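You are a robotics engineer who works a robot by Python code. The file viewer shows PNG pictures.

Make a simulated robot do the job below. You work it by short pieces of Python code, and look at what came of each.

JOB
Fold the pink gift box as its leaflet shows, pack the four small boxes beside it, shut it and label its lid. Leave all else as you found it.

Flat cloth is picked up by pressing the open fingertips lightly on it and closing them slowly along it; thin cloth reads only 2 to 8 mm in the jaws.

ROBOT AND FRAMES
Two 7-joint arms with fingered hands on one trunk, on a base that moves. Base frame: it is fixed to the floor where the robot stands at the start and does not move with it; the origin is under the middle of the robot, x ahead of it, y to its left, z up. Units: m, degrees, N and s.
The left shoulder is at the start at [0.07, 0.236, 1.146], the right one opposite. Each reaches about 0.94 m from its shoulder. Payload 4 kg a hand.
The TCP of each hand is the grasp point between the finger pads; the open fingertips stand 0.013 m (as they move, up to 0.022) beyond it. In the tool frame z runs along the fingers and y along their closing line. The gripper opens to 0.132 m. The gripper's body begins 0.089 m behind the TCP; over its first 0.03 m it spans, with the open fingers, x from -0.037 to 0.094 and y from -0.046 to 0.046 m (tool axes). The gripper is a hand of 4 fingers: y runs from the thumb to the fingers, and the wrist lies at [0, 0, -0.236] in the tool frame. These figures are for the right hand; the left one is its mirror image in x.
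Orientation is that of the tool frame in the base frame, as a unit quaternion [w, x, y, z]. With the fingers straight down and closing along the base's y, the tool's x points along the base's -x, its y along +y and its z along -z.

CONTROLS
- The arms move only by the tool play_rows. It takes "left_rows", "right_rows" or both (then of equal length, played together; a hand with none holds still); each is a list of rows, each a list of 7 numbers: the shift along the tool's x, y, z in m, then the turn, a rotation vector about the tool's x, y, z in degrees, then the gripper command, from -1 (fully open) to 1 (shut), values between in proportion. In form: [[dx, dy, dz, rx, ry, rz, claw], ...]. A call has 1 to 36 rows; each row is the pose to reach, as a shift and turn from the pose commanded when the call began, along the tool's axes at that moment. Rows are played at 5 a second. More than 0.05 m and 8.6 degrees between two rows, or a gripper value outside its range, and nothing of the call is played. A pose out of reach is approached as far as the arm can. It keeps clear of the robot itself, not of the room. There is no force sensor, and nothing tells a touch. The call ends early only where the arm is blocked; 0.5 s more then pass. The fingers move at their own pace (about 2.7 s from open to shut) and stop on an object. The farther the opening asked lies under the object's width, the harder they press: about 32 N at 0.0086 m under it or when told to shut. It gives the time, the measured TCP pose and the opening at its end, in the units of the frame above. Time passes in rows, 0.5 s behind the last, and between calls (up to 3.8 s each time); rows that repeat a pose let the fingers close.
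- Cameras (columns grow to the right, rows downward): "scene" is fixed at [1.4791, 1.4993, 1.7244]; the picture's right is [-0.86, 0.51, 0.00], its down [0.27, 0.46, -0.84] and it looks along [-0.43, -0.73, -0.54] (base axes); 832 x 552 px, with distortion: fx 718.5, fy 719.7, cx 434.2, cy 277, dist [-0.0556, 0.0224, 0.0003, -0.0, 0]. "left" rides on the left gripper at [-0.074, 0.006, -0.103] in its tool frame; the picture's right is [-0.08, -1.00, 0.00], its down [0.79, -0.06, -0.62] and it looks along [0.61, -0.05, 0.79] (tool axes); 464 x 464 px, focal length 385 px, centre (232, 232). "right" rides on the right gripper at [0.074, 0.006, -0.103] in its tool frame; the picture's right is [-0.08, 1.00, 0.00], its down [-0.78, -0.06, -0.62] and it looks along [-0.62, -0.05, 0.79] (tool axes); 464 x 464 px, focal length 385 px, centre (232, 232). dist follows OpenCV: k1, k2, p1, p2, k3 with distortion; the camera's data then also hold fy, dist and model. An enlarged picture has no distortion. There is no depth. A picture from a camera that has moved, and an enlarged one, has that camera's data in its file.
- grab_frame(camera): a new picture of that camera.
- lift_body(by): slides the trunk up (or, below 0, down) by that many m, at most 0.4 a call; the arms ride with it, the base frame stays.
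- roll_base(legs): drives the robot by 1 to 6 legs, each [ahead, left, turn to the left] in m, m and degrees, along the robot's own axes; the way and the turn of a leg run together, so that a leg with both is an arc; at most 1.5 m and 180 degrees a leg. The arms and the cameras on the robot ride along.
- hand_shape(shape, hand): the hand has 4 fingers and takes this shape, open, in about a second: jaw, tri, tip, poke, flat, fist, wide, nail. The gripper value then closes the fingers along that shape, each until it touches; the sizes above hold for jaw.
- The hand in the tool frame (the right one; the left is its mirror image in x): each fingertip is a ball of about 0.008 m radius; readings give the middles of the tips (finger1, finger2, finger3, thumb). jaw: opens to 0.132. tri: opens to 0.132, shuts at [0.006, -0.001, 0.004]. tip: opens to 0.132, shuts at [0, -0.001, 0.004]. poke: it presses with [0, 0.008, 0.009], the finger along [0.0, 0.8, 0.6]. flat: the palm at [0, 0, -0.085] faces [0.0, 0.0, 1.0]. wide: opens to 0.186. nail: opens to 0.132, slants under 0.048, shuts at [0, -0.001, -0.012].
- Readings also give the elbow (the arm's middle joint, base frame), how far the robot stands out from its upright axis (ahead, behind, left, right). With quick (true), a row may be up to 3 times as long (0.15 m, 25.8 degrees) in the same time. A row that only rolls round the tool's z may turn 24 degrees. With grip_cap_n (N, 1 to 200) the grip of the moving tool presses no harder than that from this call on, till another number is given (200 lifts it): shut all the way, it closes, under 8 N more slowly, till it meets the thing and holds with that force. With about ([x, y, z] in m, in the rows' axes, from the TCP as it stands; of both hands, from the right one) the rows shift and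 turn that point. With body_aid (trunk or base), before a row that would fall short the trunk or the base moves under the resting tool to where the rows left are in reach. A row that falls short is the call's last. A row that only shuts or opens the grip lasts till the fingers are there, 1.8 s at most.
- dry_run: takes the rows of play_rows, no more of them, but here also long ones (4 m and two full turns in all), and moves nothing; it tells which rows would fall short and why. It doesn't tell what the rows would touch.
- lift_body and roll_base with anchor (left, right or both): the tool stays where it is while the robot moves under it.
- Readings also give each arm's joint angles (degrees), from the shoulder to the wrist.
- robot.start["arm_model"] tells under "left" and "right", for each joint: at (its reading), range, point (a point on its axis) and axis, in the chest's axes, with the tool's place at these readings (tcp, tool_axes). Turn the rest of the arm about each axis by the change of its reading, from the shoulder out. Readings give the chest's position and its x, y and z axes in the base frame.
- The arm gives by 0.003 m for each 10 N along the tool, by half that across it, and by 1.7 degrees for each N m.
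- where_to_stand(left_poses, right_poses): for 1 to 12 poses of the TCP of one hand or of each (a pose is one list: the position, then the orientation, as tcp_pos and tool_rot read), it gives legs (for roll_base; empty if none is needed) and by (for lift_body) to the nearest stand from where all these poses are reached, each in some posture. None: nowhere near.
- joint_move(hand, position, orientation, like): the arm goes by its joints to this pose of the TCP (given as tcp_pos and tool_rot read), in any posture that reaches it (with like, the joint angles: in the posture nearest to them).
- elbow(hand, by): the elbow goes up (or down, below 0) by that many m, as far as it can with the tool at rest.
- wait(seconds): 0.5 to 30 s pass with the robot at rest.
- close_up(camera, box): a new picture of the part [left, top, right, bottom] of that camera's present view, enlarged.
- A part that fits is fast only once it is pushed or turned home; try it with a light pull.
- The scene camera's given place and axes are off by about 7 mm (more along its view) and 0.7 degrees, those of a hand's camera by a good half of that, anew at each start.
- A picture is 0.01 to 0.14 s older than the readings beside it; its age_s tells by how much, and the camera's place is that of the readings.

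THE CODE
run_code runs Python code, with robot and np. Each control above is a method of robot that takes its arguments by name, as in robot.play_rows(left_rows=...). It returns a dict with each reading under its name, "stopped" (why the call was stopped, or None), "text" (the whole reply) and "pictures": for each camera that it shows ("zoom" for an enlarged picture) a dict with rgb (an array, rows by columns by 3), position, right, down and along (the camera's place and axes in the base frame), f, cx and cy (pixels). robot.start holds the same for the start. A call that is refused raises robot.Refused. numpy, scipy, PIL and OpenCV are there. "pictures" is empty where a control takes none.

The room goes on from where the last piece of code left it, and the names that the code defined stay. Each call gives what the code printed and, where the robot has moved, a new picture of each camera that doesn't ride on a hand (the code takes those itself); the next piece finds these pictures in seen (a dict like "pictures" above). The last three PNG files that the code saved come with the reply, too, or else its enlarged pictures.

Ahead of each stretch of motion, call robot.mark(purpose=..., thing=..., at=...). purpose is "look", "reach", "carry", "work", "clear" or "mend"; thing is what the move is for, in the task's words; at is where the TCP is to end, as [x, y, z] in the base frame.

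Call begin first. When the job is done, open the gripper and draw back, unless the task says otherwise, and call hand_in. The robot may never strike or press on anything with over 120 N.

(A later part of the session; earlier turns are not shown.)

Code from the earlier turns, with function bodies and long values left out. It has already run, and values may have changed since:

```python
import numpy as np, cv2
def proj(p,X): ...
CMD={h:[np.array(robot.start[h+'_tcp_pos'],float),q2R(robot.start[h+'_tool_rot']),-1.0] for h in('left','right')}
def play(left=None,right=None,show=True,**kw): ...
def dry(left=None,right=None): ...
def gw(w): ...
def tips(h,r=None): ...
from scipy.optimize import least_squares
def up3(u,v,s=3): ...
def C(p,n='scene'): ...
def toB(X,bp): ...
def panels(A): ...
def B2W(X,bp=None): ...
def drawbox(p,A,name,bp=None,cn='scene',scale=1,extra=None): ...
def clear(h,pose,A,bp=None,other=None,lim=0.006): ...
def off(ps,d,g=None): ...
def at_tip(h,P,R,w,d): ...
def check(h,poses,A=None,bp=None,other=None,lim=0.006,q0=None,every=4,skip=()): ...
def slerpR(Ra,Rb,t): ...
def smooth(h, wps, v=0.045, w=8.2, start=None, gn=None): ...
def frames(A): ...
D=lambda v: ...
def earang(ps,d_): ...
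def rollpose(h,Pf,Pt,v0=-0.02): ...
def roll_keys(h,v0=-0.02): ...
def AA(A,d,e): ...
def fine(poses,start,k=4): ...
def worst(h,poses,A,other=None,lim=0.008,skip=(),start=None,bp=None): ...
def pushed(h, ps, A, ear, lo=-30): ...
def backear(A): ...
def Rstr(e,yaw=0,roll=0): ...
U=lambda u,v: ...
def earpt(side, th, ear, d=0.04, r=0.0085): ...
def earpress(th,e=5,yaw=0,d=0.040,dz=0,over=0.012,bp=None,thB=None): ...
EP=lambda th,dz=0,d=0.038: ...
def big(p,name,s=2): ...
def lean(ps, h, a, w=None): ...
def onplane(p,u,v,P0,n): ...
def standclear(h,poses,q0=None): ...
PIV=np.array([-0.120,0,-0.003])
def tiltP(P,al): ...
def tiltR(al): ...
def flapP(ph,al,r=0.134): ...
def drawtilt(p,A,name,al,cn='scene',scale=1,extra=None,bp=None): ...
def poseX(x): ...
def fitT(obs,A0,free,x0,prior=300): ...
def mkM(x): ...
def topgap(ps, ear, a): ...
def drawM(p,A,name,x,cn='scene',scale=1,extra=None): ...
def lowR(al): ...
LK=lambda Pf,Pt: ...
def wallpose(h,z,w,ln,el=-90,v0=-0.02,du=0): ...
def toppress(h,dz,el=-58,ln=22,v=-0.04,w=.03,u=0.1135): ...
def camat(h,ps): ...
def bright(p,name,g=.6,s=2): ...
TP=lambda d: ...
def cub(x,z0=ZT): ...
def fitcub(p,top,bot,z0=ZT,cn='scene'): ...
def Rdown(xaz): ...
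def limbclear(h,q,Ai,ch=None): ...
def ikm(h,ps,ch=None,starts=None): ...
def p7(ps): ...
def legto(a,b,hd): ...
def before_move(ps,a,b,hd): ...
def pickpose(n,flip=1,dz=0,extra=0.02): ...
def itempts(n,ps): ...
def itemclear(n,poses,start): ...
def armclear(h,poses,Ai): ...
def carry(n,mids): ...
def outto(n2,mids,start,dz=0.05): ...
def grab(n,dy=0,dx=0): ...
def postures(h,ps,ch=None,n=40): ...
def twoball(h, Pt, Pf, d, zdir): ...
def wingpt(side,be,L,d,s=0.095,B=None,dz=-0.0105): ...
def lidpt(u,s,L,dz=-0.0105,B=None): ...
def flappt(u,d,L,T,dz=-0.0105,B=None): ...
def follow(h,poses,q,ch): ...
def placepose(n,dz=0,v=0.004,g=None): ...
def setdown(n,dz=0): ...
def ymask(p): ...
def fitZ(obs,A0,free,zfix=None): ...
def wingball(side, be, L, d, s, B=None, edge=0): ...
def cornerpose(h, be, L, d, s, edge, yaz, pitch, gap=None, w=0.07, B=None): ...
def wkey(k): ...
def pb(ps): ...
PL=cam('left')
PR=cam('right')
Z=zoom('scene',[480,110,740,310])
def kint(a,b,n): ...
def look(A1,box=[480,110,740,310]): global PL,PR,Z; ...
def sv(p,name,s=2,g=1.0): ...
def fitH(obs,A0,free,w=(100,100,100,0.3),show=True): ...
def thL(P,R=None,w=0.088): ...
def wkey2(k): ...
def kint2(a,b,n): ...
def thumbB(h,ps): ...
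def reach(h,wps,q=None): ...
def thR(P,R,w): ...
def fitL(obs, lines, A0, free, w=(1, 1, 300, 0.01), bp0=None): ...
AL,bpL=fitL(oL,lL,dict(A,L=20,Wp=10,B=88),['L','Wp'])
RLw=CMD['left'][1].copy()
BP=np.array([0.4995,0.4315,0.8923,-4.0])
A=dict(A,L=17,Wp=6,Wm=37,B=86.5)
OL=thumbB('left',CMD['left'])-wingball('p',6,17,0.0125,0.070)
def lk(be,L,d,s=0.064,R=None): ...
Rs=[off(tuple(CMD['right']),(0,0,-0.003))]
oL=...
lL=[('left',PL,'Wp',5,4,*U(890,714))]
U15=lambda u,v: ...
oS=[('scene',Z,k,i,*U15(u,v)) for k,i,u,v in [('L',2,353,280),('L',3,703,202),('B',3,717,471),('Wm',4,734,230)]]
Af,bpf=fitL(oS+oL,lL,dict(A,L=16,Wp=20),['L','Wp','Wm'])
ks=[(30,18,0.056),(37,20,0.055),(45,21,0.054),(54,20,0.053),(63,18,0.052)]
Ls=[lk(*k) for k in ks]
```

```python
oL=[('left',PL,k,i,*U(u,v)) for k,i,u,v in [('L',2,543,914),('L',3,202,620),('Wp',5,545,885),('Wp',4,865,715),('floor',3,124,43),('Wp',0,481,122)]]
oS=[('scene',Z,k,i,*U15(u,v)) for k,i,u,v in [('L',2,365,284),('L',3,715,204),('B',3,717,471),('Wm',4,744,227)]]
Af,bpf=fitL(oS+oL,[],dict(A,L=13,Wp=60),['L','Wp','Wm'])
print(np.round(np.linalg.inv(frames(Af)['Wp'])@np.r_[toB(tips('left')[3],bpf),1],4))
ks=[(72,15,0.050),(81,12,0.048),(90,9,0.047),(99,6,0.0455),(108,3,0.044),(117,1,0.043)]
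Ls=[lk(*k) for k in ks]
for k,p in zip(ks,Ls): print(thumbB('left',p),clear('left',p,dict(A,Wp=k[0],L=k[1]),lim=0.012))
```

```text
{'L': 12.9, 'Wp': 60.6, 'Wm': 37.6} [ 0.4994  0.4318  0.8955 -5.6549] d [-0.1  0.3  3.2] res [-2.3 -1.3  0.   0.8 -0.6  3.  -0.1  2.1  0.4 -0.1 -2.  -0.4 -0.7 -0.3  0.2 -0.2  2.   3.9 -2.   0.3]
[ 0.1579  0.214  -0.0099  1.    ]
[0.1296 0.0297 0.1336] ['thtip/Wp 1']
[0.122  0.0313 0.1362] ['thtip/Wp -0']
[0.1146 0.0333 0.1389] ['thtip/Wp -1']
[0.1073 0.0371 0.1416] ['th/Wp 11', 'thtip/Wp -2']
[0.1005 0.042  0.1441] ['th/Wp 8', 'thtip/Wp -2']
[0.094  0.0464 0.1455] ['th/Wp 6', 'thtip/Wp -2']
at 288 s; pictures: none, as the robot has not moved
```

```python
dry(Ls); r=play(Ls); look(dict(A,Wp=115,L=2))
```

```text
every row is in reach
left fingertips at the last pose, as now bent (base frame): [[0.556, 0.57, 1.015], [0.546, 0.565, 1.034], [0.535, 0.56, 1.054], [0.599, 0.472, 1.039]]
t=289.8 stopped=None
 left p=[0.5748 0.523  1.0402] err=[1.1 3.2 2.2] 0.1deg w=0.0879 j=[92.9, 67.9, -98.0, 122.4, -26.5, 5.7, -8.3] el=[1.0042, 0.868, 1.2292]
 right p=[0.3781 0.4078 0.9502] err=[-0.8 -1.1  3.9] 0.6deg w=0.0072 j=[110.8, 9.9, -128.7, 65.3, -59.6, 37.0, -122.1] el=[0.193, 0.6588, 1.3327]
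L [array([0.0475, 0.1437, 0.1237]), array([0.0371, 0.1373, 0.1434]), array([0.0261, 0.1321, 0.1621]), array([0.0945, 0.0498, 0.1474])]
R [array([-0.1261, -0.0562,  0.052 ]), array([-0.1268, -0.0327,  0.0518]), array([-0.1288, -0.0094,  0.0531]), array([-0.1061, -0.0306,  0.0572])]
at 290 s; pictures: scene, l.png, r.png, z.png
```

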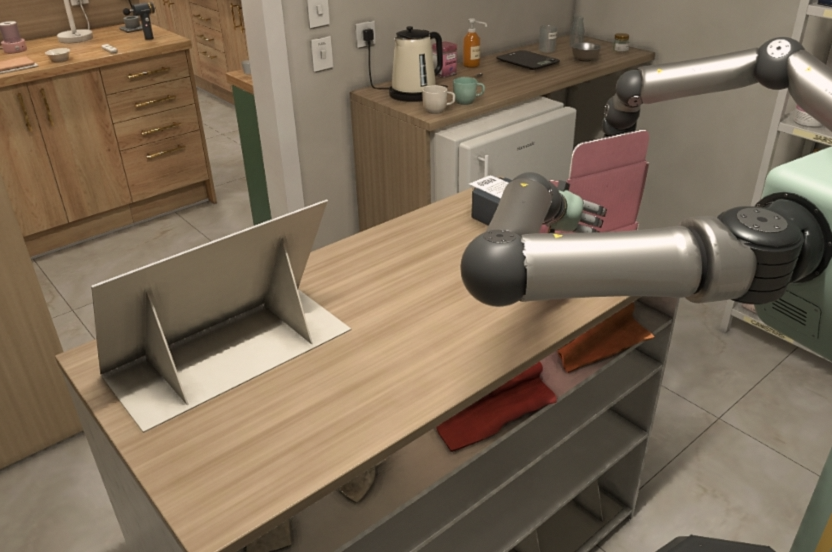

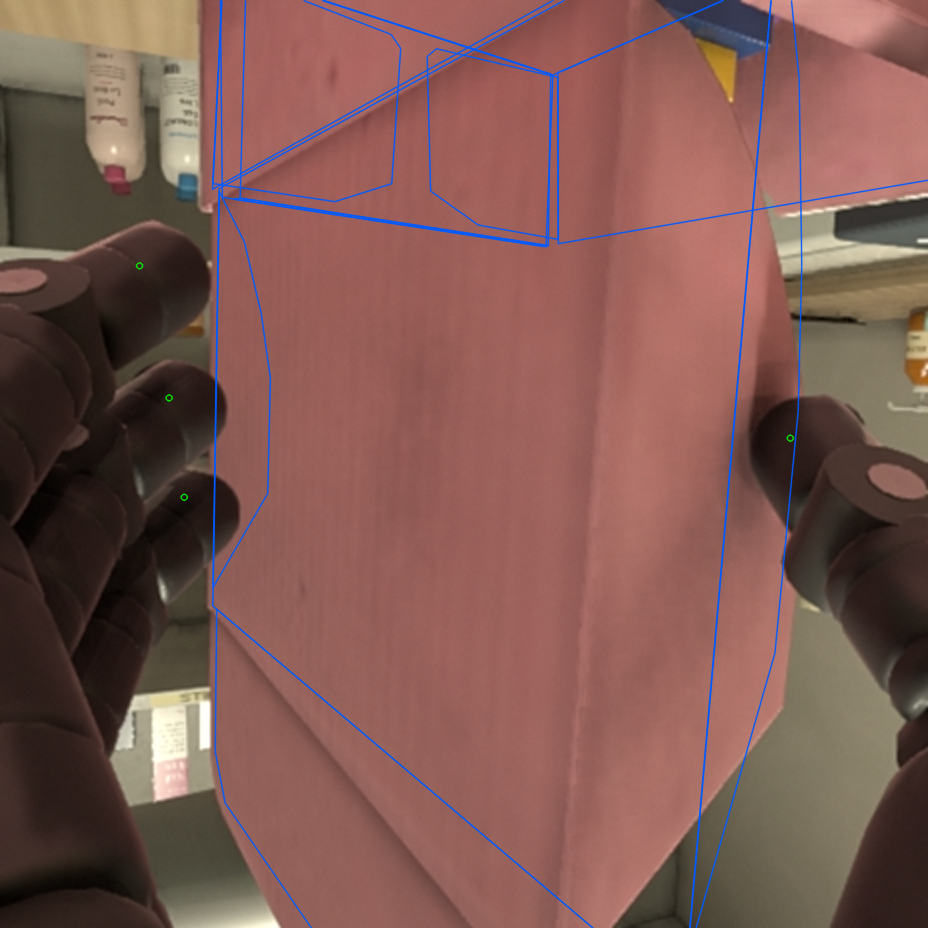

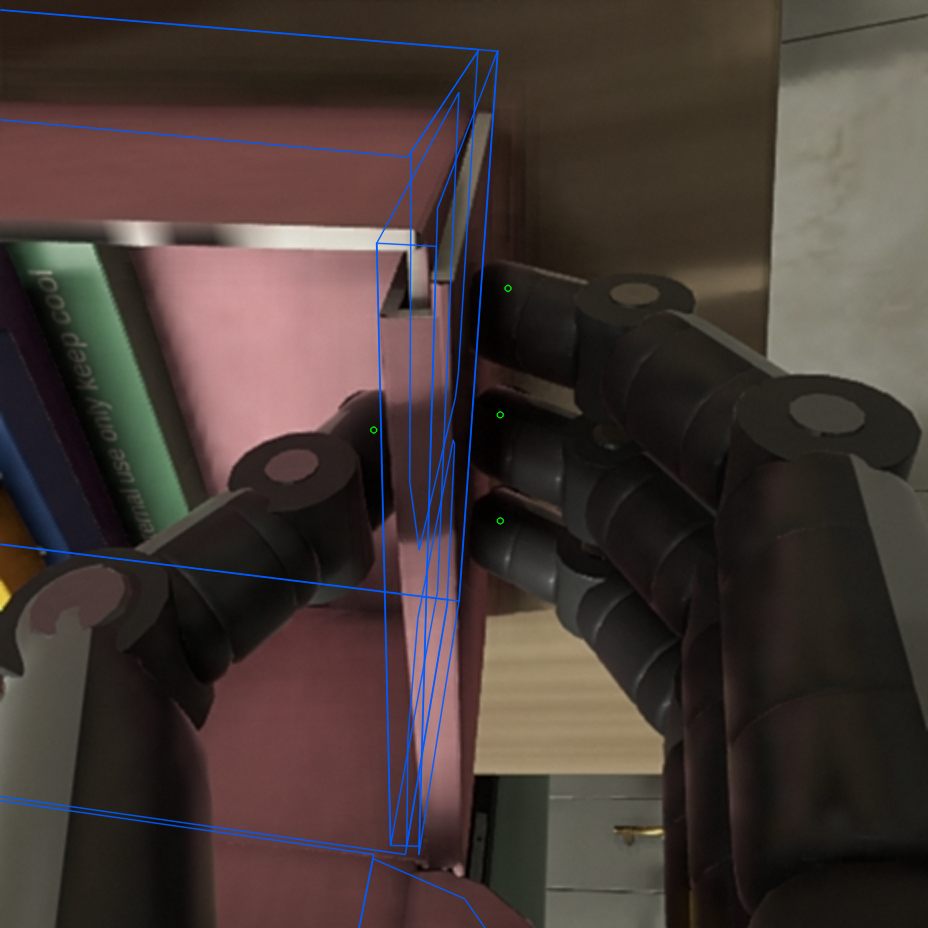

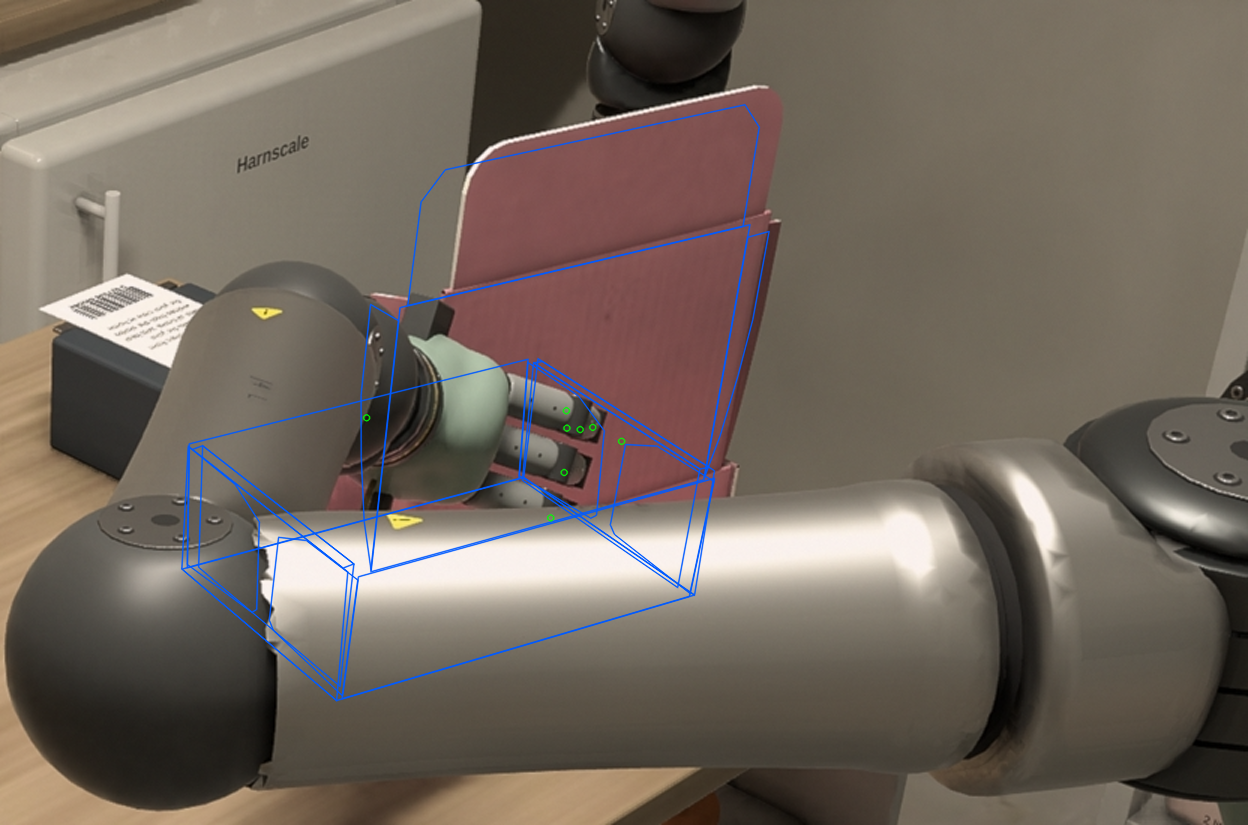

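```python
sv(PL,'l.png',2,0.8); sv(Z,'z.png',2,0.8)
oL=[('left',PL,k,i,*U(u,v)) for k,i,u,v in [('L',3,211,606),('Wp',4,783,707),('B',3,205,208),('Wp',3,800,372)]]
oS=[('scene',Z,k,i,*U15(u,v)) for k,i,u,v in [('L',2,443,292),('L',3,770,211),('B',3,733,466),('Wm',4,780,221),('Wp',4,372,294),('T',3,503,144),('T',4,760,87)]]
x,At=fitT(oS+oL,dict(A,L=2,Wp=100),['L','Wp','Wm'],[0,0,0,0,0,4],prior=10)
print(PIV)
```

```text
[ -0.0067  -0.0208   0.1342   5.2508 -70.7013   0.406 ] {'L': np.float64(75.6), 'Wp': np.float64(99.1), 'Wm': np.float64(35.0)} [ 2.6  0.9 -0.6 -1.7  1.3 -0.3 -0.   0.1 -1.3  5.  -6.   3.9  2.4 -0.7  1.9 -3.4 -1.3 -3.8 -1.1 -1.  -0.  13.8 -0.1 -0.2  1.3]
[-0.12   0.    -0.003]
at 290 s; pictures: l.png, z.png
```

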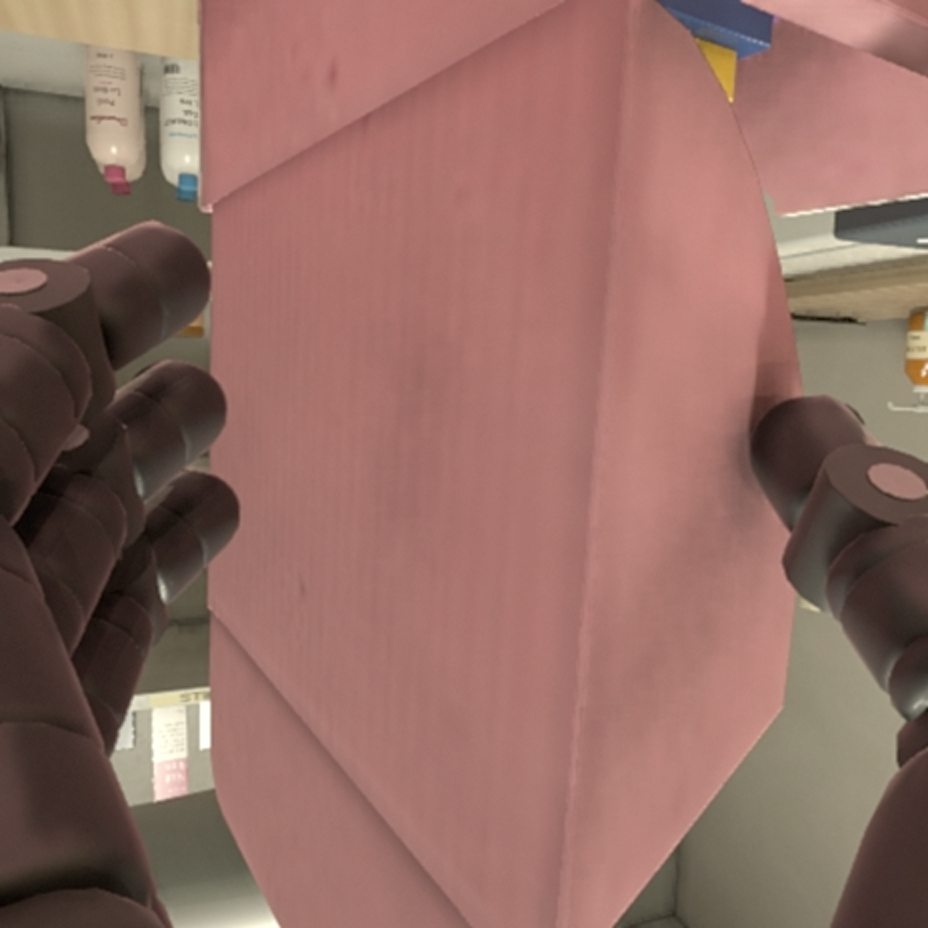

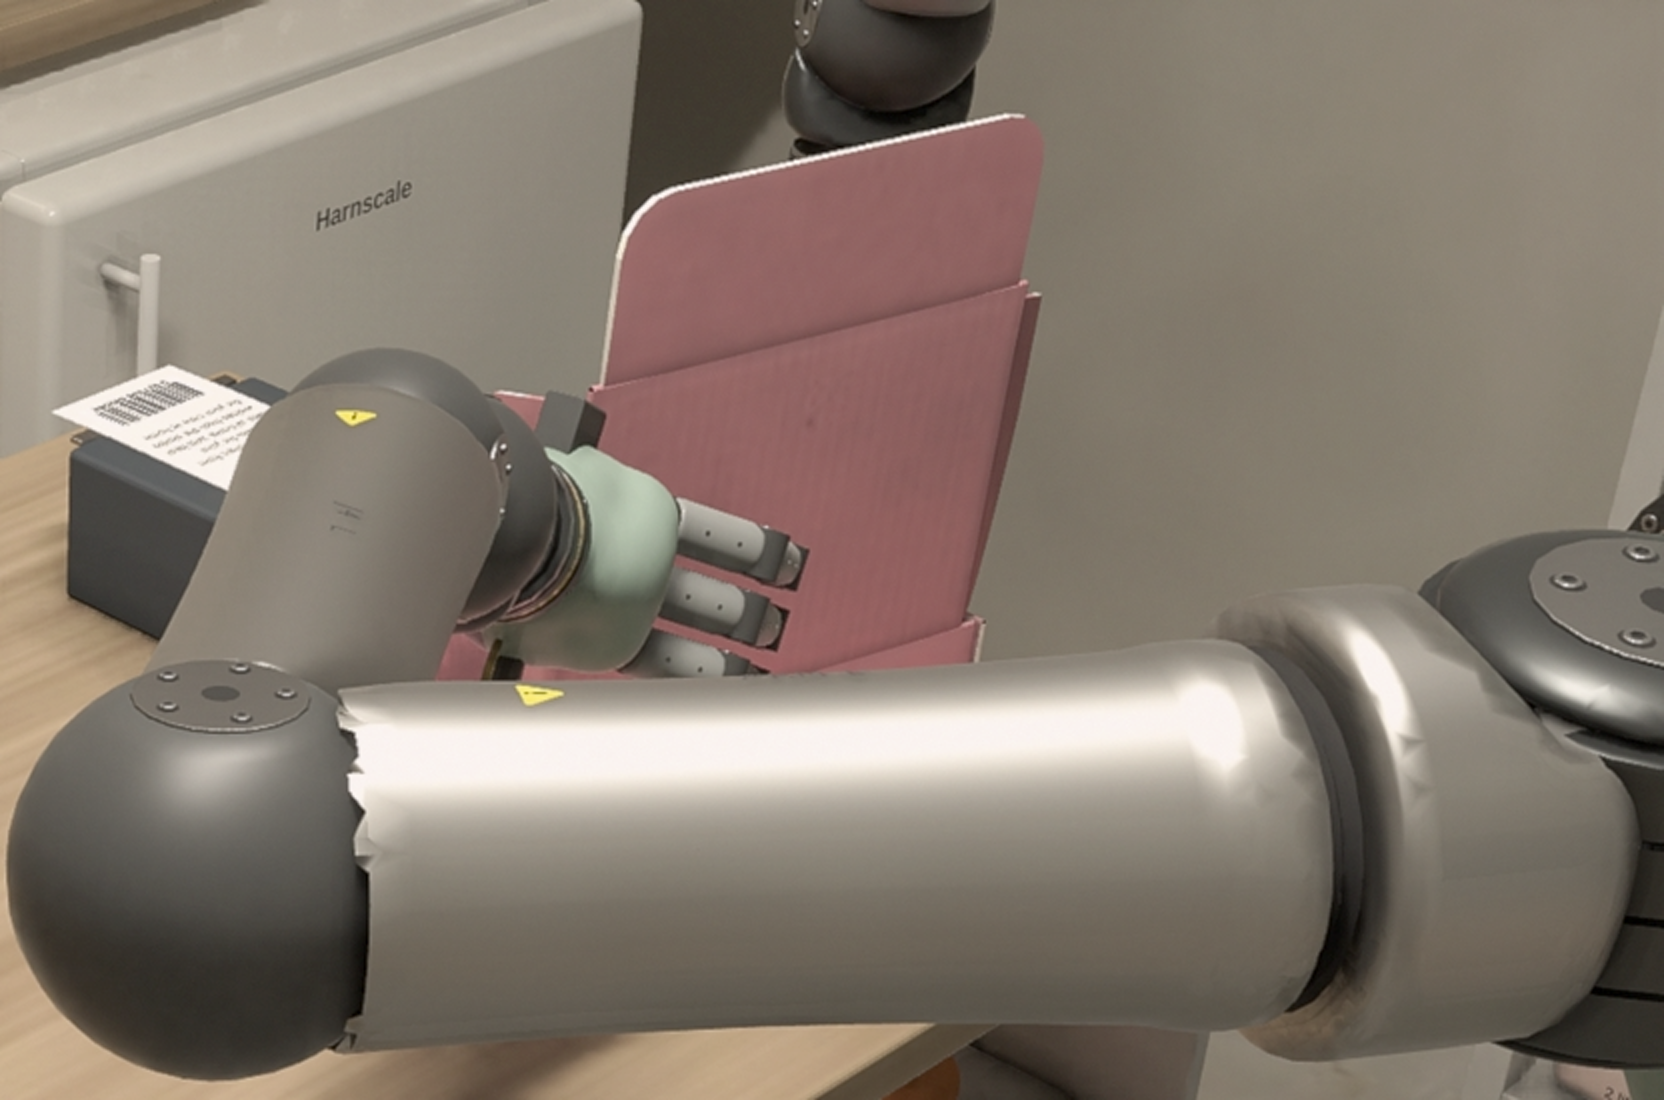

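```python
def fitT2(obs,A0,free,prior=30):
    def X(x): return [x[0],x[1],x[2],x[3],0,x[4]]
    def f(x):
        T=poseX(X(x)); Pn=panels(dict(A0,**dict(zip(free,x[5:]))))
        return np.r_[np.concatenate([(proj(C(p,cn),T(Pn[k][i]))-[u,v])/p['f']*np.linalg.norm(p['position']-T(Pn[k][i]))*1000 for cn,p,k,i,u,v in obs]),x[:2]*prior,(x[2]-0.003)*1000]
    s=least_squares(f,[0,0,0.003,0,3]+[A0.get(k,0) for k in free],x_scale=[.001]*3+[1]*(2+len(free))); print(np.round(s.x[:5],4),dict(zip(free,np.round(s.x[5:],1).tolist())),np.round(s.fun,1)); return X(s.x),dict(A0,**dict(zip(free,s.x[5:])))
oS=[('scene',Z,k,i,*U(u,v)) for k,i,u,v in [('L',2,591,389),('L',3,1026,283),('B',3,974,620),('Wm',4,1039,294),('Wp',4,498,393)]]
oL=[('left',PL,k,i,*U(u,v)) for k,i,u,v in [('L',3,211,608),('Wp',4,783,707),('B',3,207,207)]]
x,At=fitT2(oS+oL,dict(A,L=2,Wp=100),['L','Wp','Wm'])
T_=poseX(x); M=np.eye(4); M[:3,3]=T_([0,0,0]); M[:3,:3]=np.array([T_(e)-T_([0,0,0]) for e in np.eye(3)]).T
print(np.round(np.linalg.inv(M@frames(At)['Wp'])@np.r_[tips('left')[3],1],4))
```

```text
[-0.0028 -0.0014  0.0041  1.4851  4.0648] {'L': 2.9, 'Wp': 101.6, 'Wm': 36.0} [-0.3  0.1 -0.1 -1.6 -0.7  0.6  0.1 -0.4 -1.8  0.5 -0.9 -1.4 -1.6  0.1 -0.1 -0.5 -0.1 -0.   1.1]
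[ 0.1547  0.2148 -0.0062  1.    ]
at 290 s; pictures: none, as the robot has not moved
```

```python
c_=T_([0,0,0]); BP=np.array([c_[0],c_[1],0.8923,BP[3]+x[5]]); print(BP)
OL=thumbB('left',CMD['left'])-wingball('p',102,3,0.047,0.062); print(OL)
ks=[(108,4,0.0462,0.0605),(114,4.5,0.0455,0.059)]
Ls=[lk(*k) for k in ks]
OL=OL*np.array([0.3,1,1])
ks2=[(98,3,0.048,0.061),(80,3,0.0505,0.062),(62,3,0.053,0.062),(44,2,0.055,0.063),(26,1,0.057,0.066)]
Ls+=[lk(*k) for k in ks2]
print(thumbB('left',CMD['left']))
for k,p in zip(ks+ks2,Ls): print(thumbB('left',p),clear('left',p,dict(A,Wp=k[0],L=k[1]),lim=0.008))
dry(Ls); r=play(Ls); A=dict(A,L=1,Wp=40,Wm=36); look(A)
```

```text
[0.4968 0.4388 0.8923 0.0648]
[-0.0072 -0.0024  0.0057]
[0.0998 0.0324 0.1455]
[0.095  0.0324 0.1432] ['th/Wp 7', 'thtip/Wp -5']
[0.0905 0.0334 0.1413] ['th/Wp 6', 'thtip/Wp -4']
[0.1081 0.0315 0.1445] ['thtip/Wp -0']
[0.1235 0.0323 0.1455] ['thtip/Wp -1']
[0.1386 0.038  0.1455] ['thtip/Wp -2']
[0.1515 0.0501 0.1469] ['thtip/Wp -2']
[0.1607 0.0663 0.1497] ['thtip/Wp -2']
every row is in reach
left fingertips at the last pose, as now bent (base frame): [[0.617, 0.604, 1.019], [0.607, 0.599, 1.039], [0.596, 0.594, 1.058], [0.658, 0.506, 1.043]]
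t=291.7 stopped=None
 left p=[0.6381 0.5571 1.0419] err=[ 3.4  3.3 -0.3] 0.1deg w=0.0874 j=[96.3, 79.6, -100.1, 125.7, -28.6, 13.3, -12.5] el=[1.0296, 0.9302, 1.2293]
 right p=[0.3796 0.4075 0.95  ] err=[ 0.7 -1.4  3.7] 0.4deg w=0.0072 j=[111.1, 9.8, -128.7, 65.1, -59.8, 37.5, -122.3] el=[0.1984, 0.6553, 1.3302]
L [array([0.1238, 0.1668, 0.1254]), array([0.1129, 0.1611, 0.1451]), array([0.1015, 0.1568, 0.1638]), array([0.1636, 0.0712, 0.1492])]
R [array([-0.1254, -0.0548,  0.0519]), array([-0.1246, -0.0313,  0.0516]), array([-0.125 , -0.0079,  0.0529]), array([-0.1038, -0.0305,  0.057 ])]
at 292 s; pictures: scene, l.png, r.png, z.png
```

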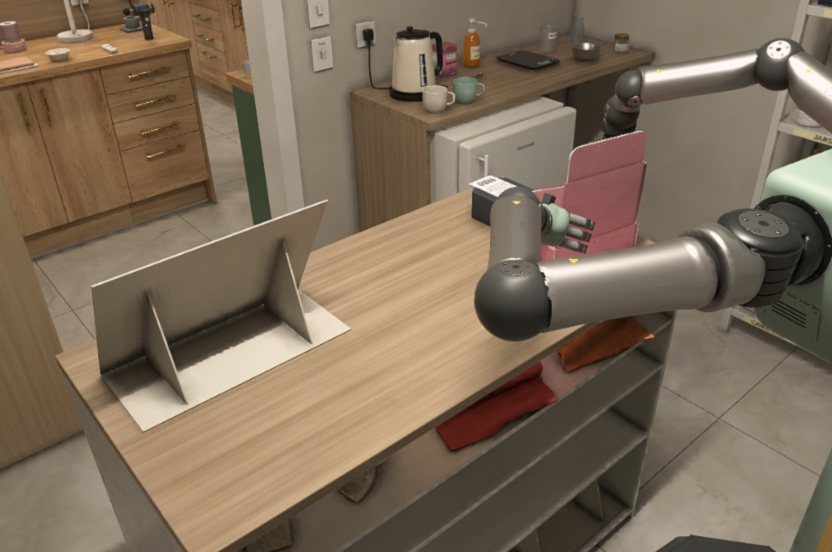

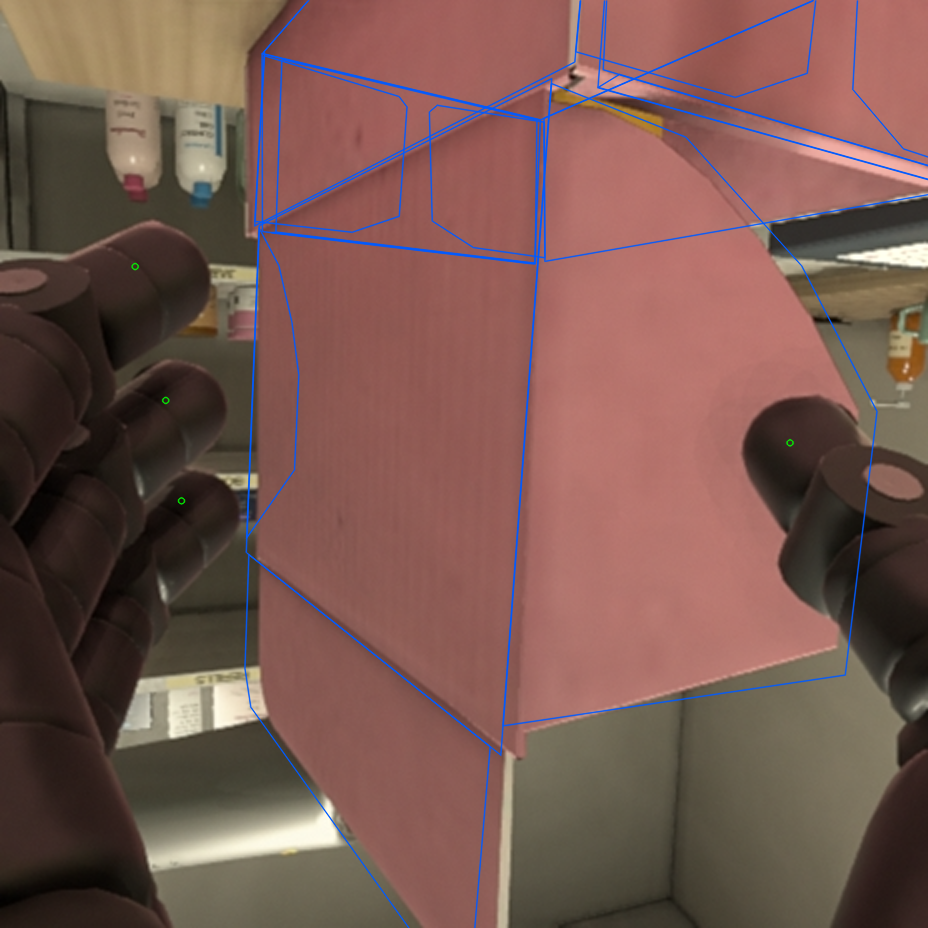

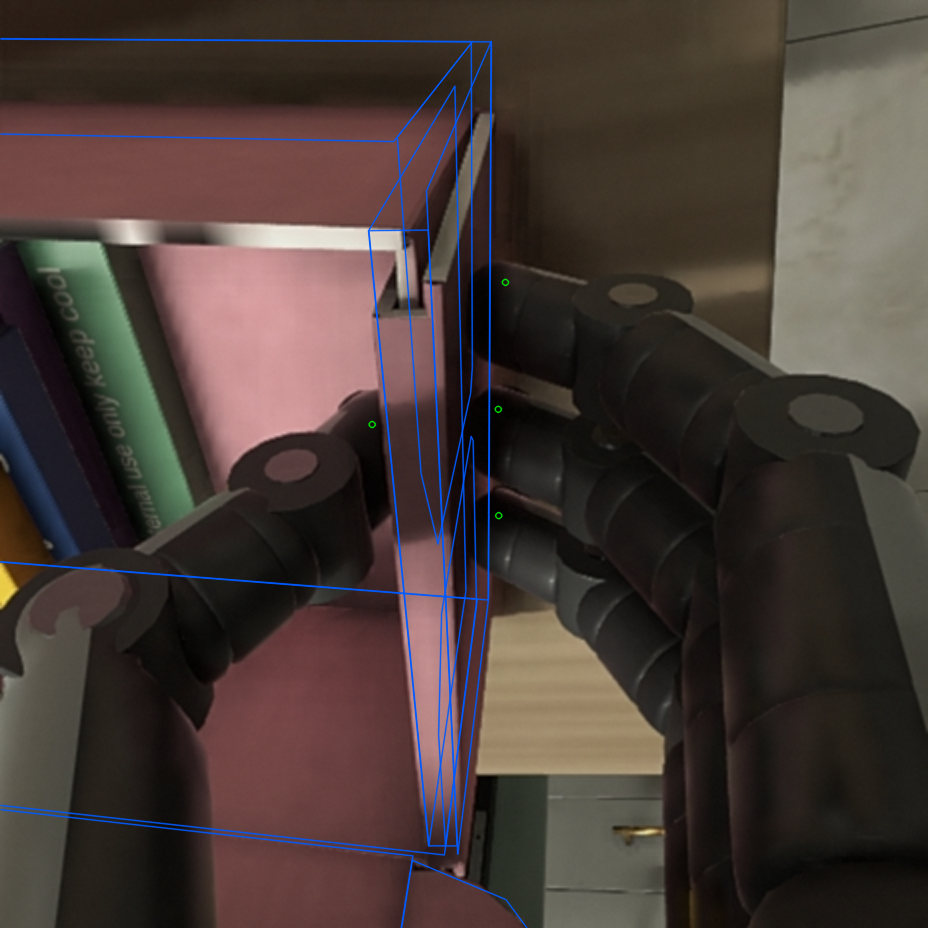

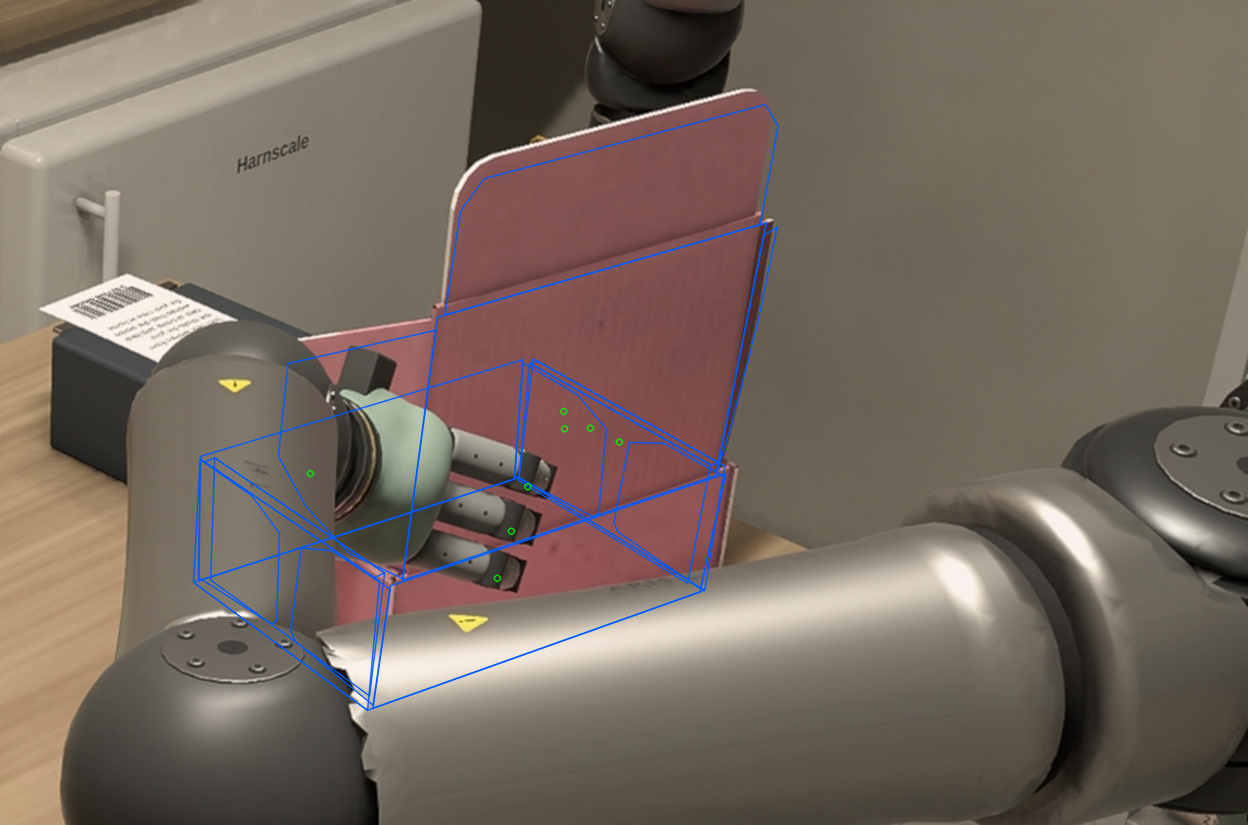

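```python
oL=[('left',PL,k,i,*U(u,v)) for k,i,u,v in [('L',2,521,757),('L',3,261,560),('Wp',5,524,731),('Wp',4,838,646),('floor',3,250,52),('Wp',0,552,97)]]
oS=[('scene',Z,k,i,*U15(u,v)) for k,i,u,v in [('L',2,435,307),('L',3,760,213),('B',3,727,464),('Wm',4,772,221),('B',2,393,572),('Om',2,737,466)]]
Af,bpf=fitL(oS+oL,[],dict(A,L=2,Wp=55,B=89),['L','Wp','Wm','B'])
AS,bpS=fitL(oS,[],dict(A,L=2,Wp=55,B=89),['L','Wm','B'])
AL,bpL=fitL(oL,[],dict(A,L=2,Wp=55,B=89),['L','Wp','B'])
drawbox(PL,Af,'l.png',bp=bpf,cn='left',scale=2); drawbox(Z,Af,'z.png',bp=bpf,scale=1.5); drawbox(PR,Af,'r.png',bp=bpf,cn='right',scale=2)
```

```text
{'L': -3.0, 'Wp': 52.3, 'Wm': 35.8, 'B': 92.4} [0.4949 0.4447 0.8949 0.0737] d [-1.8  5.9  2.6] res [-1.8 -0.8 -0.2 -0.6 -0.6  1.5  0.1 -0.8 -1.   3.2 -0.8 -0.5 -0.3 -0.3 -0.8 -2.2 -0.7 -0.9 -0.6  0.6 -1.3  2.9  0.2  0.9]
{'L': -4.9, 'Wm': 36.5, 'B': 93.8} [ 0.4839  0.4361  0.8886 -0.2252] d [-13.   -2.7  -3.7] res [-0.2 -0.9  0.5  0.3 -0.6  0.5  0.1 -0.5 -0.1  1.2  0.4 -0.8]
{'L': -1.8, 'Wp': 55.0, 'B': 91.5} [0.498  0.4451 0.8945 0.3237] d [1.2 6.4 2.2] res [ 0.3  0.9 -0.2 -1.9 -0.1  0.2  0.1 -0.1 -0.3  1.4  0.2 -0.9]
at 292 s; pictures: l.png, z.png, r.png
```

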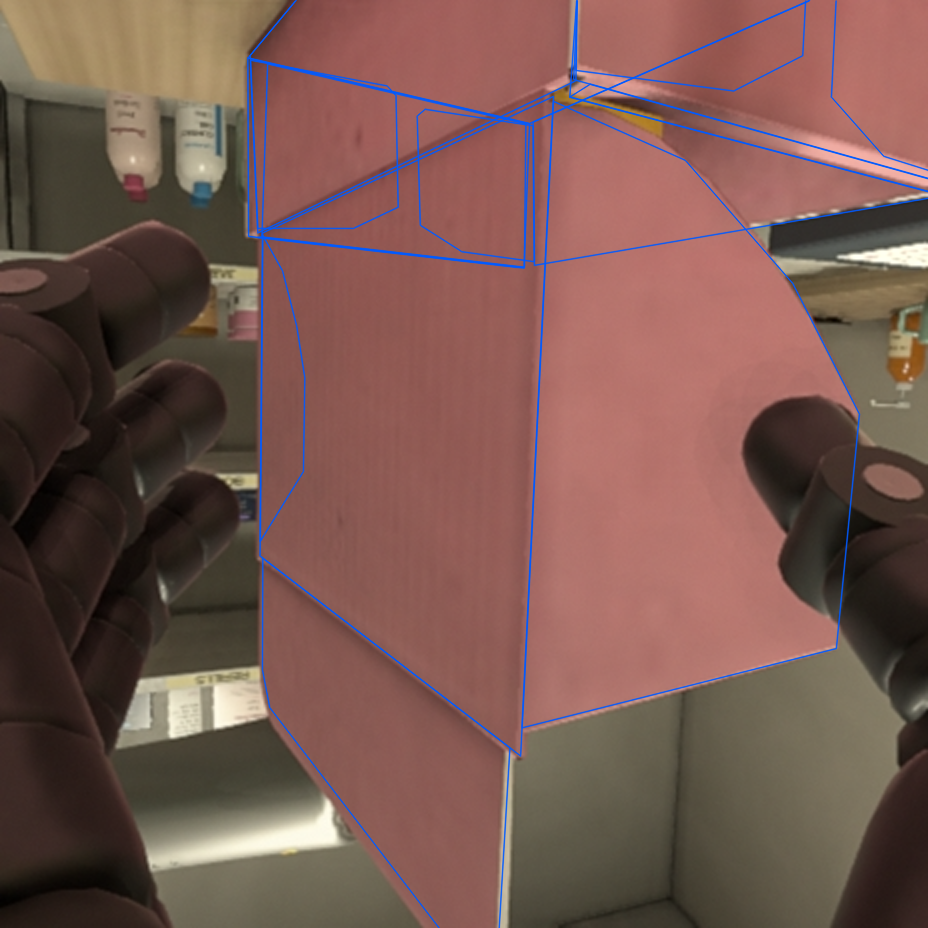

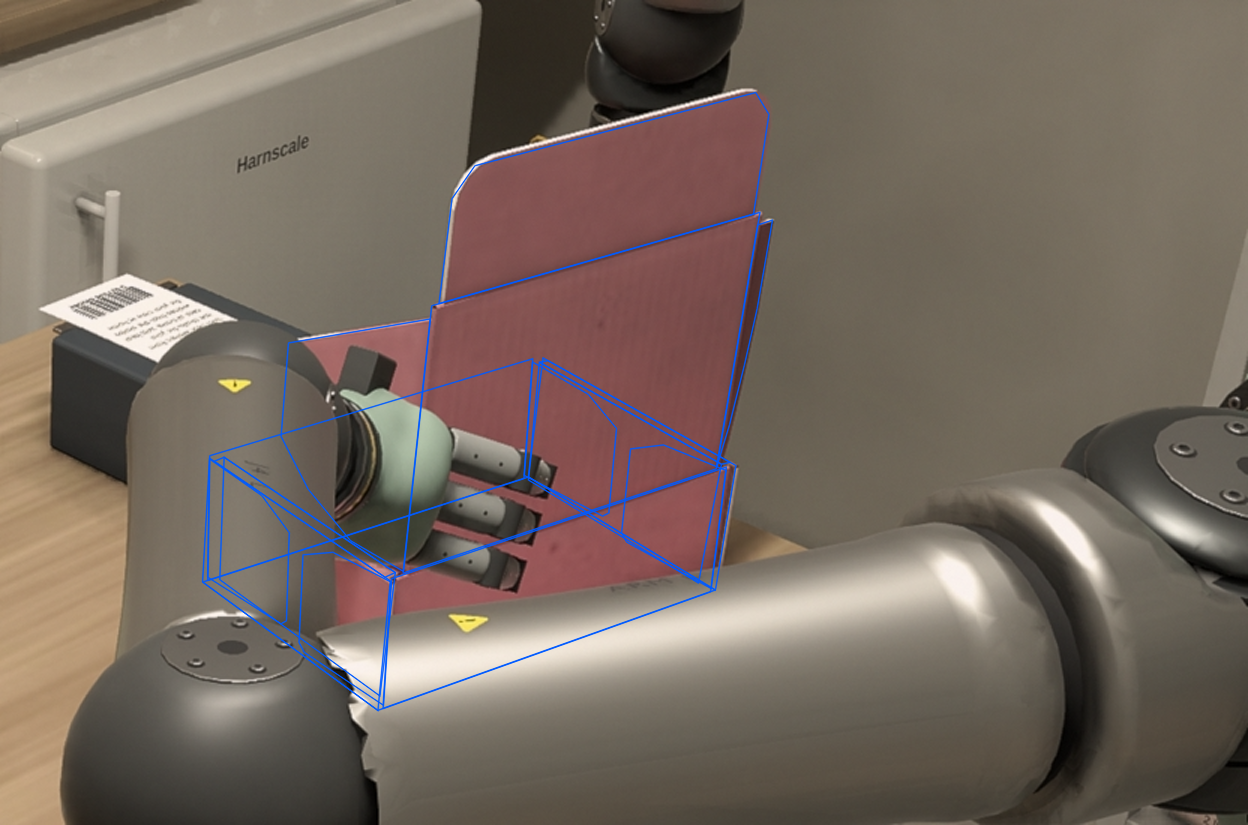

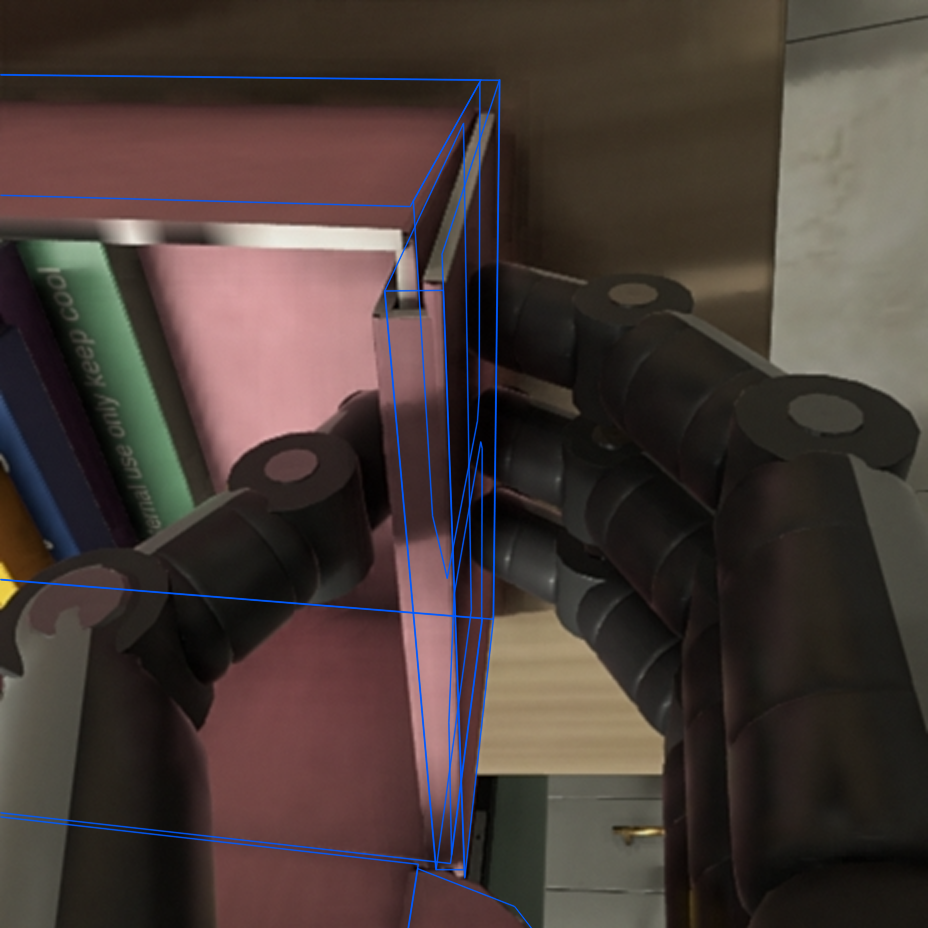

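```python
BP=np.array([0.4949,0.4447,0.8923,0.1]); A=dict(A,L=-2.5,B=92,Wp=53,Wm=36)
OL=np.array([-0.002,-0.001,0.002]); OR=np.array([0.0,0.0,0.002])
def wk3(k):
    bp_,bm,L,dl,dr,yaz,gap,sq=k
    l=cornerpose('left',bp_,L,dl,0.100,0,yaz,36,gap,0.074,92); r_=cornerpose('right',bm,L,dr,0.100,0,yaz,36,gap,0.080,92)
    return off(l,D(OL+[-sq,0,0])),off(r_,D(OR+[sq,0,0])),dict(A,Wp=bp_,Wm=bm,L=L)
kpre=(42,25,-2.5,0.047,0.058,120,None,0)
pL,pR,_=wk3(kpre)
cr=tuple(CMD['right']); Rh=cr[1]; R0=pR[1]
o1=(cr[0]+[0,0,0.006],Rh,gw(0.030))
Rs=smooth('right',[(cr[0]-Rh[:,2]*0.047,slerpR(Rh,R0,0.03),gw(0.036)),thR((-0.152,-0.026,0.148),slerpR(Rh,R0,0.35),0.046),thR((-0.192,0.012,0.172),slerpR(Rh,R0,0.70),0.062),thR((-0.186,0.052,0.180),slerpR(Rh,R0,0.92),0.075),pR],w=8.4,start=o1)
print(len(Rs),worst('right',Rs,A,lim=0.014,start=o1)); q=check('right',Rs,A,every=4)
Ls=smooth('left',[pL],v=0.006); print(len(Ls),worst('left',Ls,A,lim=0.014))
print(thumbB('left',pL),thumbB('right',pR))
KS=[(53,36,-2.5,0.047,0.060,120,None,0),(62,52,2,0.0455,0.058,120,None,0.001),(78,72,3,0.0435,0.055,120,None,0.002),(98,96,3,0.041,0.052,122,0.004,0.003),(98,96,18,0.041,0.052,124,0.001,0.003),(98,96,36,0.041,0.051,126,0,0.003),(97,95,54,0.040,0.049,128,-0.001,0.003)]
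P=[wk3(k) for k in KS]
for k,p in zip(KS,P): print(k[:3],pb(p[0]),'|',pb(p[1]),'\n    ',thumbB('left',p[0]),thumbB('right',p[1]),clear('left',p[0],p[2],other=p[1],lim=0.008),clear('right',p[1],p[2],lim=0.008))
r=dry([Ls[0]]+Ls+[Ls[-1]]*(len(Rs)-len(Ls))+[p[0] for p in P],[o1]+Rs+[p[1] for p in P])
```

```text
16 {'f1tip/Om': (13.0, -0.8), 'thtip/Im': (11.0, -0.5), 'thtip/Sm': (11.0, -0.5), 'thtip/Wm': (12.0, 15.0)}
r 0 [ 114   10 -128   63  -63   43 -122]  []
r 4 [ 112   29 -115   71  -67   43 -100]  []
r 8 [105  50 -99  90 -62  35 -67]  []
r 12 [ 97  69 -89 115 -49  22 -27]  []
r 15 [ 93  72 -86 131 -40   2   5]  []
7 {'thtip/Wp': (8.0, 6.0)}
[0.1468 0.0503 0.1797] [-0.1641  0.0598  0.1796]
(53, 36, -2.5) p=[0.1209 0.0848 0.1818] y=[-0.5   0.87 -0.01] z=[-0.7  -0.41 -0.59] w=0.074 | p=[-0.1397  0.0926  0.1817] y=[ 0.5   0.87 -0.01] z=[ 0.7  -0.41 -0.59] w=0.080 
     [0.1414 0.0429 0.1797] [-0.1616  0.0481  0.1797] ['thtip/Wp -1'] ['thtip/Wm 1']
(62, 52, 2) p=[0.1138 0.0729 0.1813] y=[-0.5   0.86  0.05] z=[-0.7  -0.37 -0.61] w=0.074 | p=[-0.1277  0.0724  0.1811] y=[0.5  0.86 0.05] z=[ 0.7  -0.37 -0.61] w=0.080 
     [0.1342 0.0312 0.1767] [-0.1497  0.0281  0.1764] ['thtip/Wp -2'] ['thtip/Wm 1']
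(78, 72, 3) p=[0.1014 0.0663 0.1806] y=[-0.5   0.86  0.06] z=[-0.7  -0.37 -0.61] w=0.074 | p=[-0.1096  0.0611  0.18  ] y=[0.5  0.86 0.06] z=[ 0.7  -0.37 -0.61] w=0.080 
     [0.1218 0.0247 0.1755] [-0.1315  0.0169  0.1748] ['thtip/Wp -3'] ['thtip/Wm -0']
(98, 96, 3) p=[0.0891 0.0566 0.18  ] y=[-0.53  0.85  0.06] z=[-0.69 -0.39 -0.61] w=0.056 | p=[-0.0879  0.0524  0.1794] y=[0.53 0.85 0.06] z=[ 0.69 -0.39 -0.61] w=0.069 
     [0.1062 0.0233 0.1754] [-0.1085  0.0136  0.1745] ['f3tip/L 4', 'thtip/Wp -3'] ['f3tip/L 6', 'thtip/Wm -2']
(98, 96, 18) p=[0.0885 0.0306 0.1697] y=[-0.56  0.8   0.21] z=[-0.67 -0.28 -0.68] w=0.054 | p=[-0.0872  0.0266  0.1674] y=[0.56 0.8  0.21] z=[ 0.67 -0.28 -0.68] w=0.067 
     [0.1062 0.0002 0.1591] [-0.1085 -0.0089  0.1554] ['f3tip/L 2', 'thtip/Wp -3'] ['f3tip/L 3', 'thtip/Wm -2']
(98, 96, 36) p=[0.0874 0.0057 0.1495] y=[-0.59  0.71  0.39] z=[-0.65 -0.14 -0.74] w=0.054 | p=[-0.0863  0.0032  0.1458] y=[0.59 0.71 0.39] z=[ 0.65 -0.14 -0.74] w=0.066 
     [ 0.1062 -0.0208  0.1324] [-0.1086 -0.0275  0.1264] ['f2tip/L 7', 'f3tip/L 2', 'thtip/Wp -4'] ['f2tip/L 8', 'f3tip/L 3', 'thtip/Wm -2']
(97, 95, 54) p=[ 0.0874 -0.011   0.1236] y=[-0.62  0.59  0.53] z=[-0.64  0.02 -0.77] w=0.053 | p=[-0.0867 -0.0117  0.1192] y=[0.62 0.59 0.53] z=[ 0.64  0.02 -0.77] w=0.064 
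     [ 0.1071 -0.032   0.1015] [-0.1097 -0.0359  0.0942] ['f2tip/L 6', 'f3tip/L 2', 'thtip/Wp -4'] ['f2tip/L 6', 'f3tip/L 2', 'thtip/Wm -2', 'thtip/Sm 8', 'thtip/Im 8']
every row is in reach
left fingertips at the last pose, as now bent (base frame): [[0.558, 0.485, 1.032], [0.548, 0.466, 1.04], [0.537, 0.447, 1.048], [0.613, 0.405, 0.985]]
right fingertips at the last pose, as now bent (base frame): [[0.407, 0.458, 1.005], [0.417, 0.438, 1.011], [0.427, 0.419, 1.02], [0.403, 0.426, 1.002]]
at 292 s; pictures: scene
```

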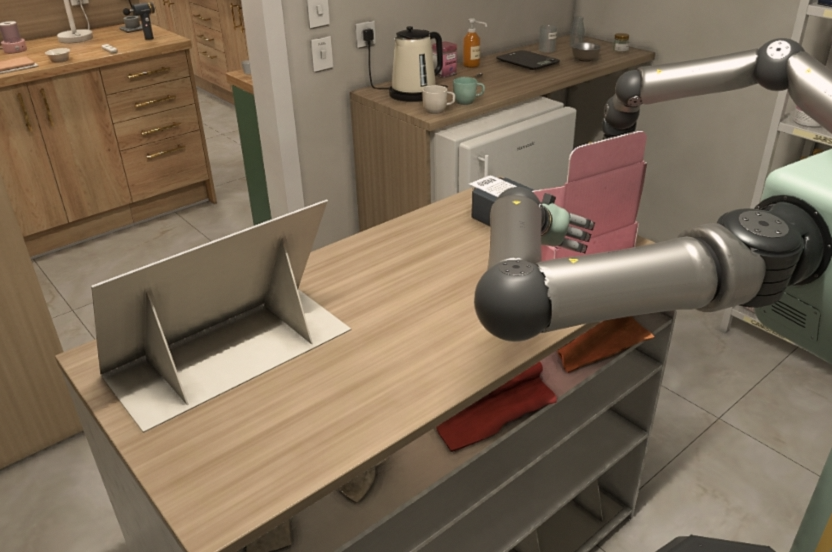

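```python
WL,WR=0.054,0.066
def wk3(k):
    bp_,bm,L,dl,dr,yaz,gap,sq=k
    l=cornerpose('left',bp_,L,dl,0.100,0,yaz,36,None,WL,92); r_=cornerpose('right',bm,L,dr,0.100,0,yaz,36,None,WR,92)
    return off(l,D(OL+[-sq,0,0])),off(r_,D(OR+[sq,0,0])),dict(A,Wp=bp_,Wm=bm,L=L)
pL,pR,_=wk3(kpre)
o0=off(cr,(0,0,0.005)); o1=(o0[0],Rh,gw(0.034))
Rs=smooth('right',[(cr[0]-Rh[:,2]*0.047,slerpR(Rh,R0,0.03),gw(0.036)),thR((-0.152,-0.026,0.148),slerpR(Rh,R0,0.35),0.046),thR((-0.194,0.012,0.172),slerpR(Rh,R0,0.70),0.058),thR((-0.188,0.052,0.180),slerpR(Rh,R0,0.92),0.066),pR],w=8.4,start=o1)
Ls=smooth('left',[pL],v=0.0035)
print(len(Rs),worst('right',Rs,A,lim=0.012,start=o1),len(Ls),worst('left',Ls,A,lim=0.012))
for k in KS:
    p=wk3(k); print(k[:3],clear('left',p[0],p[2],lim=0.008),clear('right',p[1],p[2],lim=0.008))
robot.mark(purpose='clear',thing='near side wall of the pink gift box',at=[float(x) for x in o1[0]])
r=play(right=[o0,o1])
robot.mark(purpose='reach',thing="the lid's two wings",at=[float(x) for x in pR[0]])
r=play([tuple(CMD['left'])]*max(0,len(Rs)-len(Ls))+Ls,Rs); look(A)
```

```text
16 {} 12 {'thtip/Wp': (8.0, 10.8)}
(53, 36, -2.5) ['thtip/Wp -1'] ['thtip/Wm 1']
(62, 52, 2) ['thtip/Wp -2'] ['thtip/Wm 1']
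(78, 72, 3) ['f3tip/L 6', 'thtip/Wp -3'] ['thtip/Wm -0']
(98, 96, 3) ['f3tip/L 3', 'thtip/Wp -3'] ['f3tip/L 3', 'thtip/Wm -2']
(98, 96, 18) ['f3tip/L 2', 'thtip/Wp -3'] ['f3tip/L 3', 'thtip/Wm -2']
(98, 96, 36) ['f2tip/L 7', 'f3tip/L 2', 'thtip/Wp -4'] ['f2tip/L 8', 'f3tip/L 3', 'thtip/Wm -2']
(97, 95, 54) ['f2tip/L 6', 'f3tip/L 3', 'thtip/Wp -4'] ['f2tip/L 7', 'f3tip/L 4', 'thtip/Wm -2', 'thtip/Sm 8', 'thtip/Im 8']
t=293.2 stopped=None
 left p=[0.6384 0.5566 1.0419] err=[ 3.7  2.8 -0.3] 0.1deg w=0.0874 j=[96.3, 79.7, -100.1, 125.8, -28.6, 13.3, -12.4] el=[1.026, 0.9334, 1.2272]
 right p=[0.3797 0.4093 0.9497] err=[ 0.8  0.4 -1.6] 0.2deg w=0.0353 j=[111.2, 10.2, -128.4, 66.0, -59.7, 37.1, -122.1] el=[0.1928, 0.6574, 1.3285]
t=297.6 stopped=None
 left p=[0.6293 0.5283 1.0746] err=[ 3.2 -0.2  0.5] 0.4deg w=0.0547 j=[100.7, 72.7, -96.4, 121.0, -37.1, 14.1, -4.8] el=[1.0161, 0.8932, 1.2506]
 right p=[0.3502 0.5418 1.073 ] err=[ 1.1 -0.9 -1. ] 0.4deg w=0.0643 j=[91.9, 72.2, -85.7, 130.3, -39.6, 1.9, 3.4] el=[-0.0991, 0.8417, 1.2335]
L [array([0.1242, 0.1194, 0.1603]), array([0.1122, 0.1123, 0.1792]), array([0.1015, 0.1061, 0.1975]), array([0.1505, 0.0506, 0.1803])]
R [array([-0.1321,  0.1368,  0.1585]), array([-0.1207,  0.1302,  0.1778]), array([-0.1078,  0.1244,  0.1965]), array([-0.1643,  0.0586,  0.1794])]
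at 298 s; pictures: scene, l.png, r.png, z.png
```

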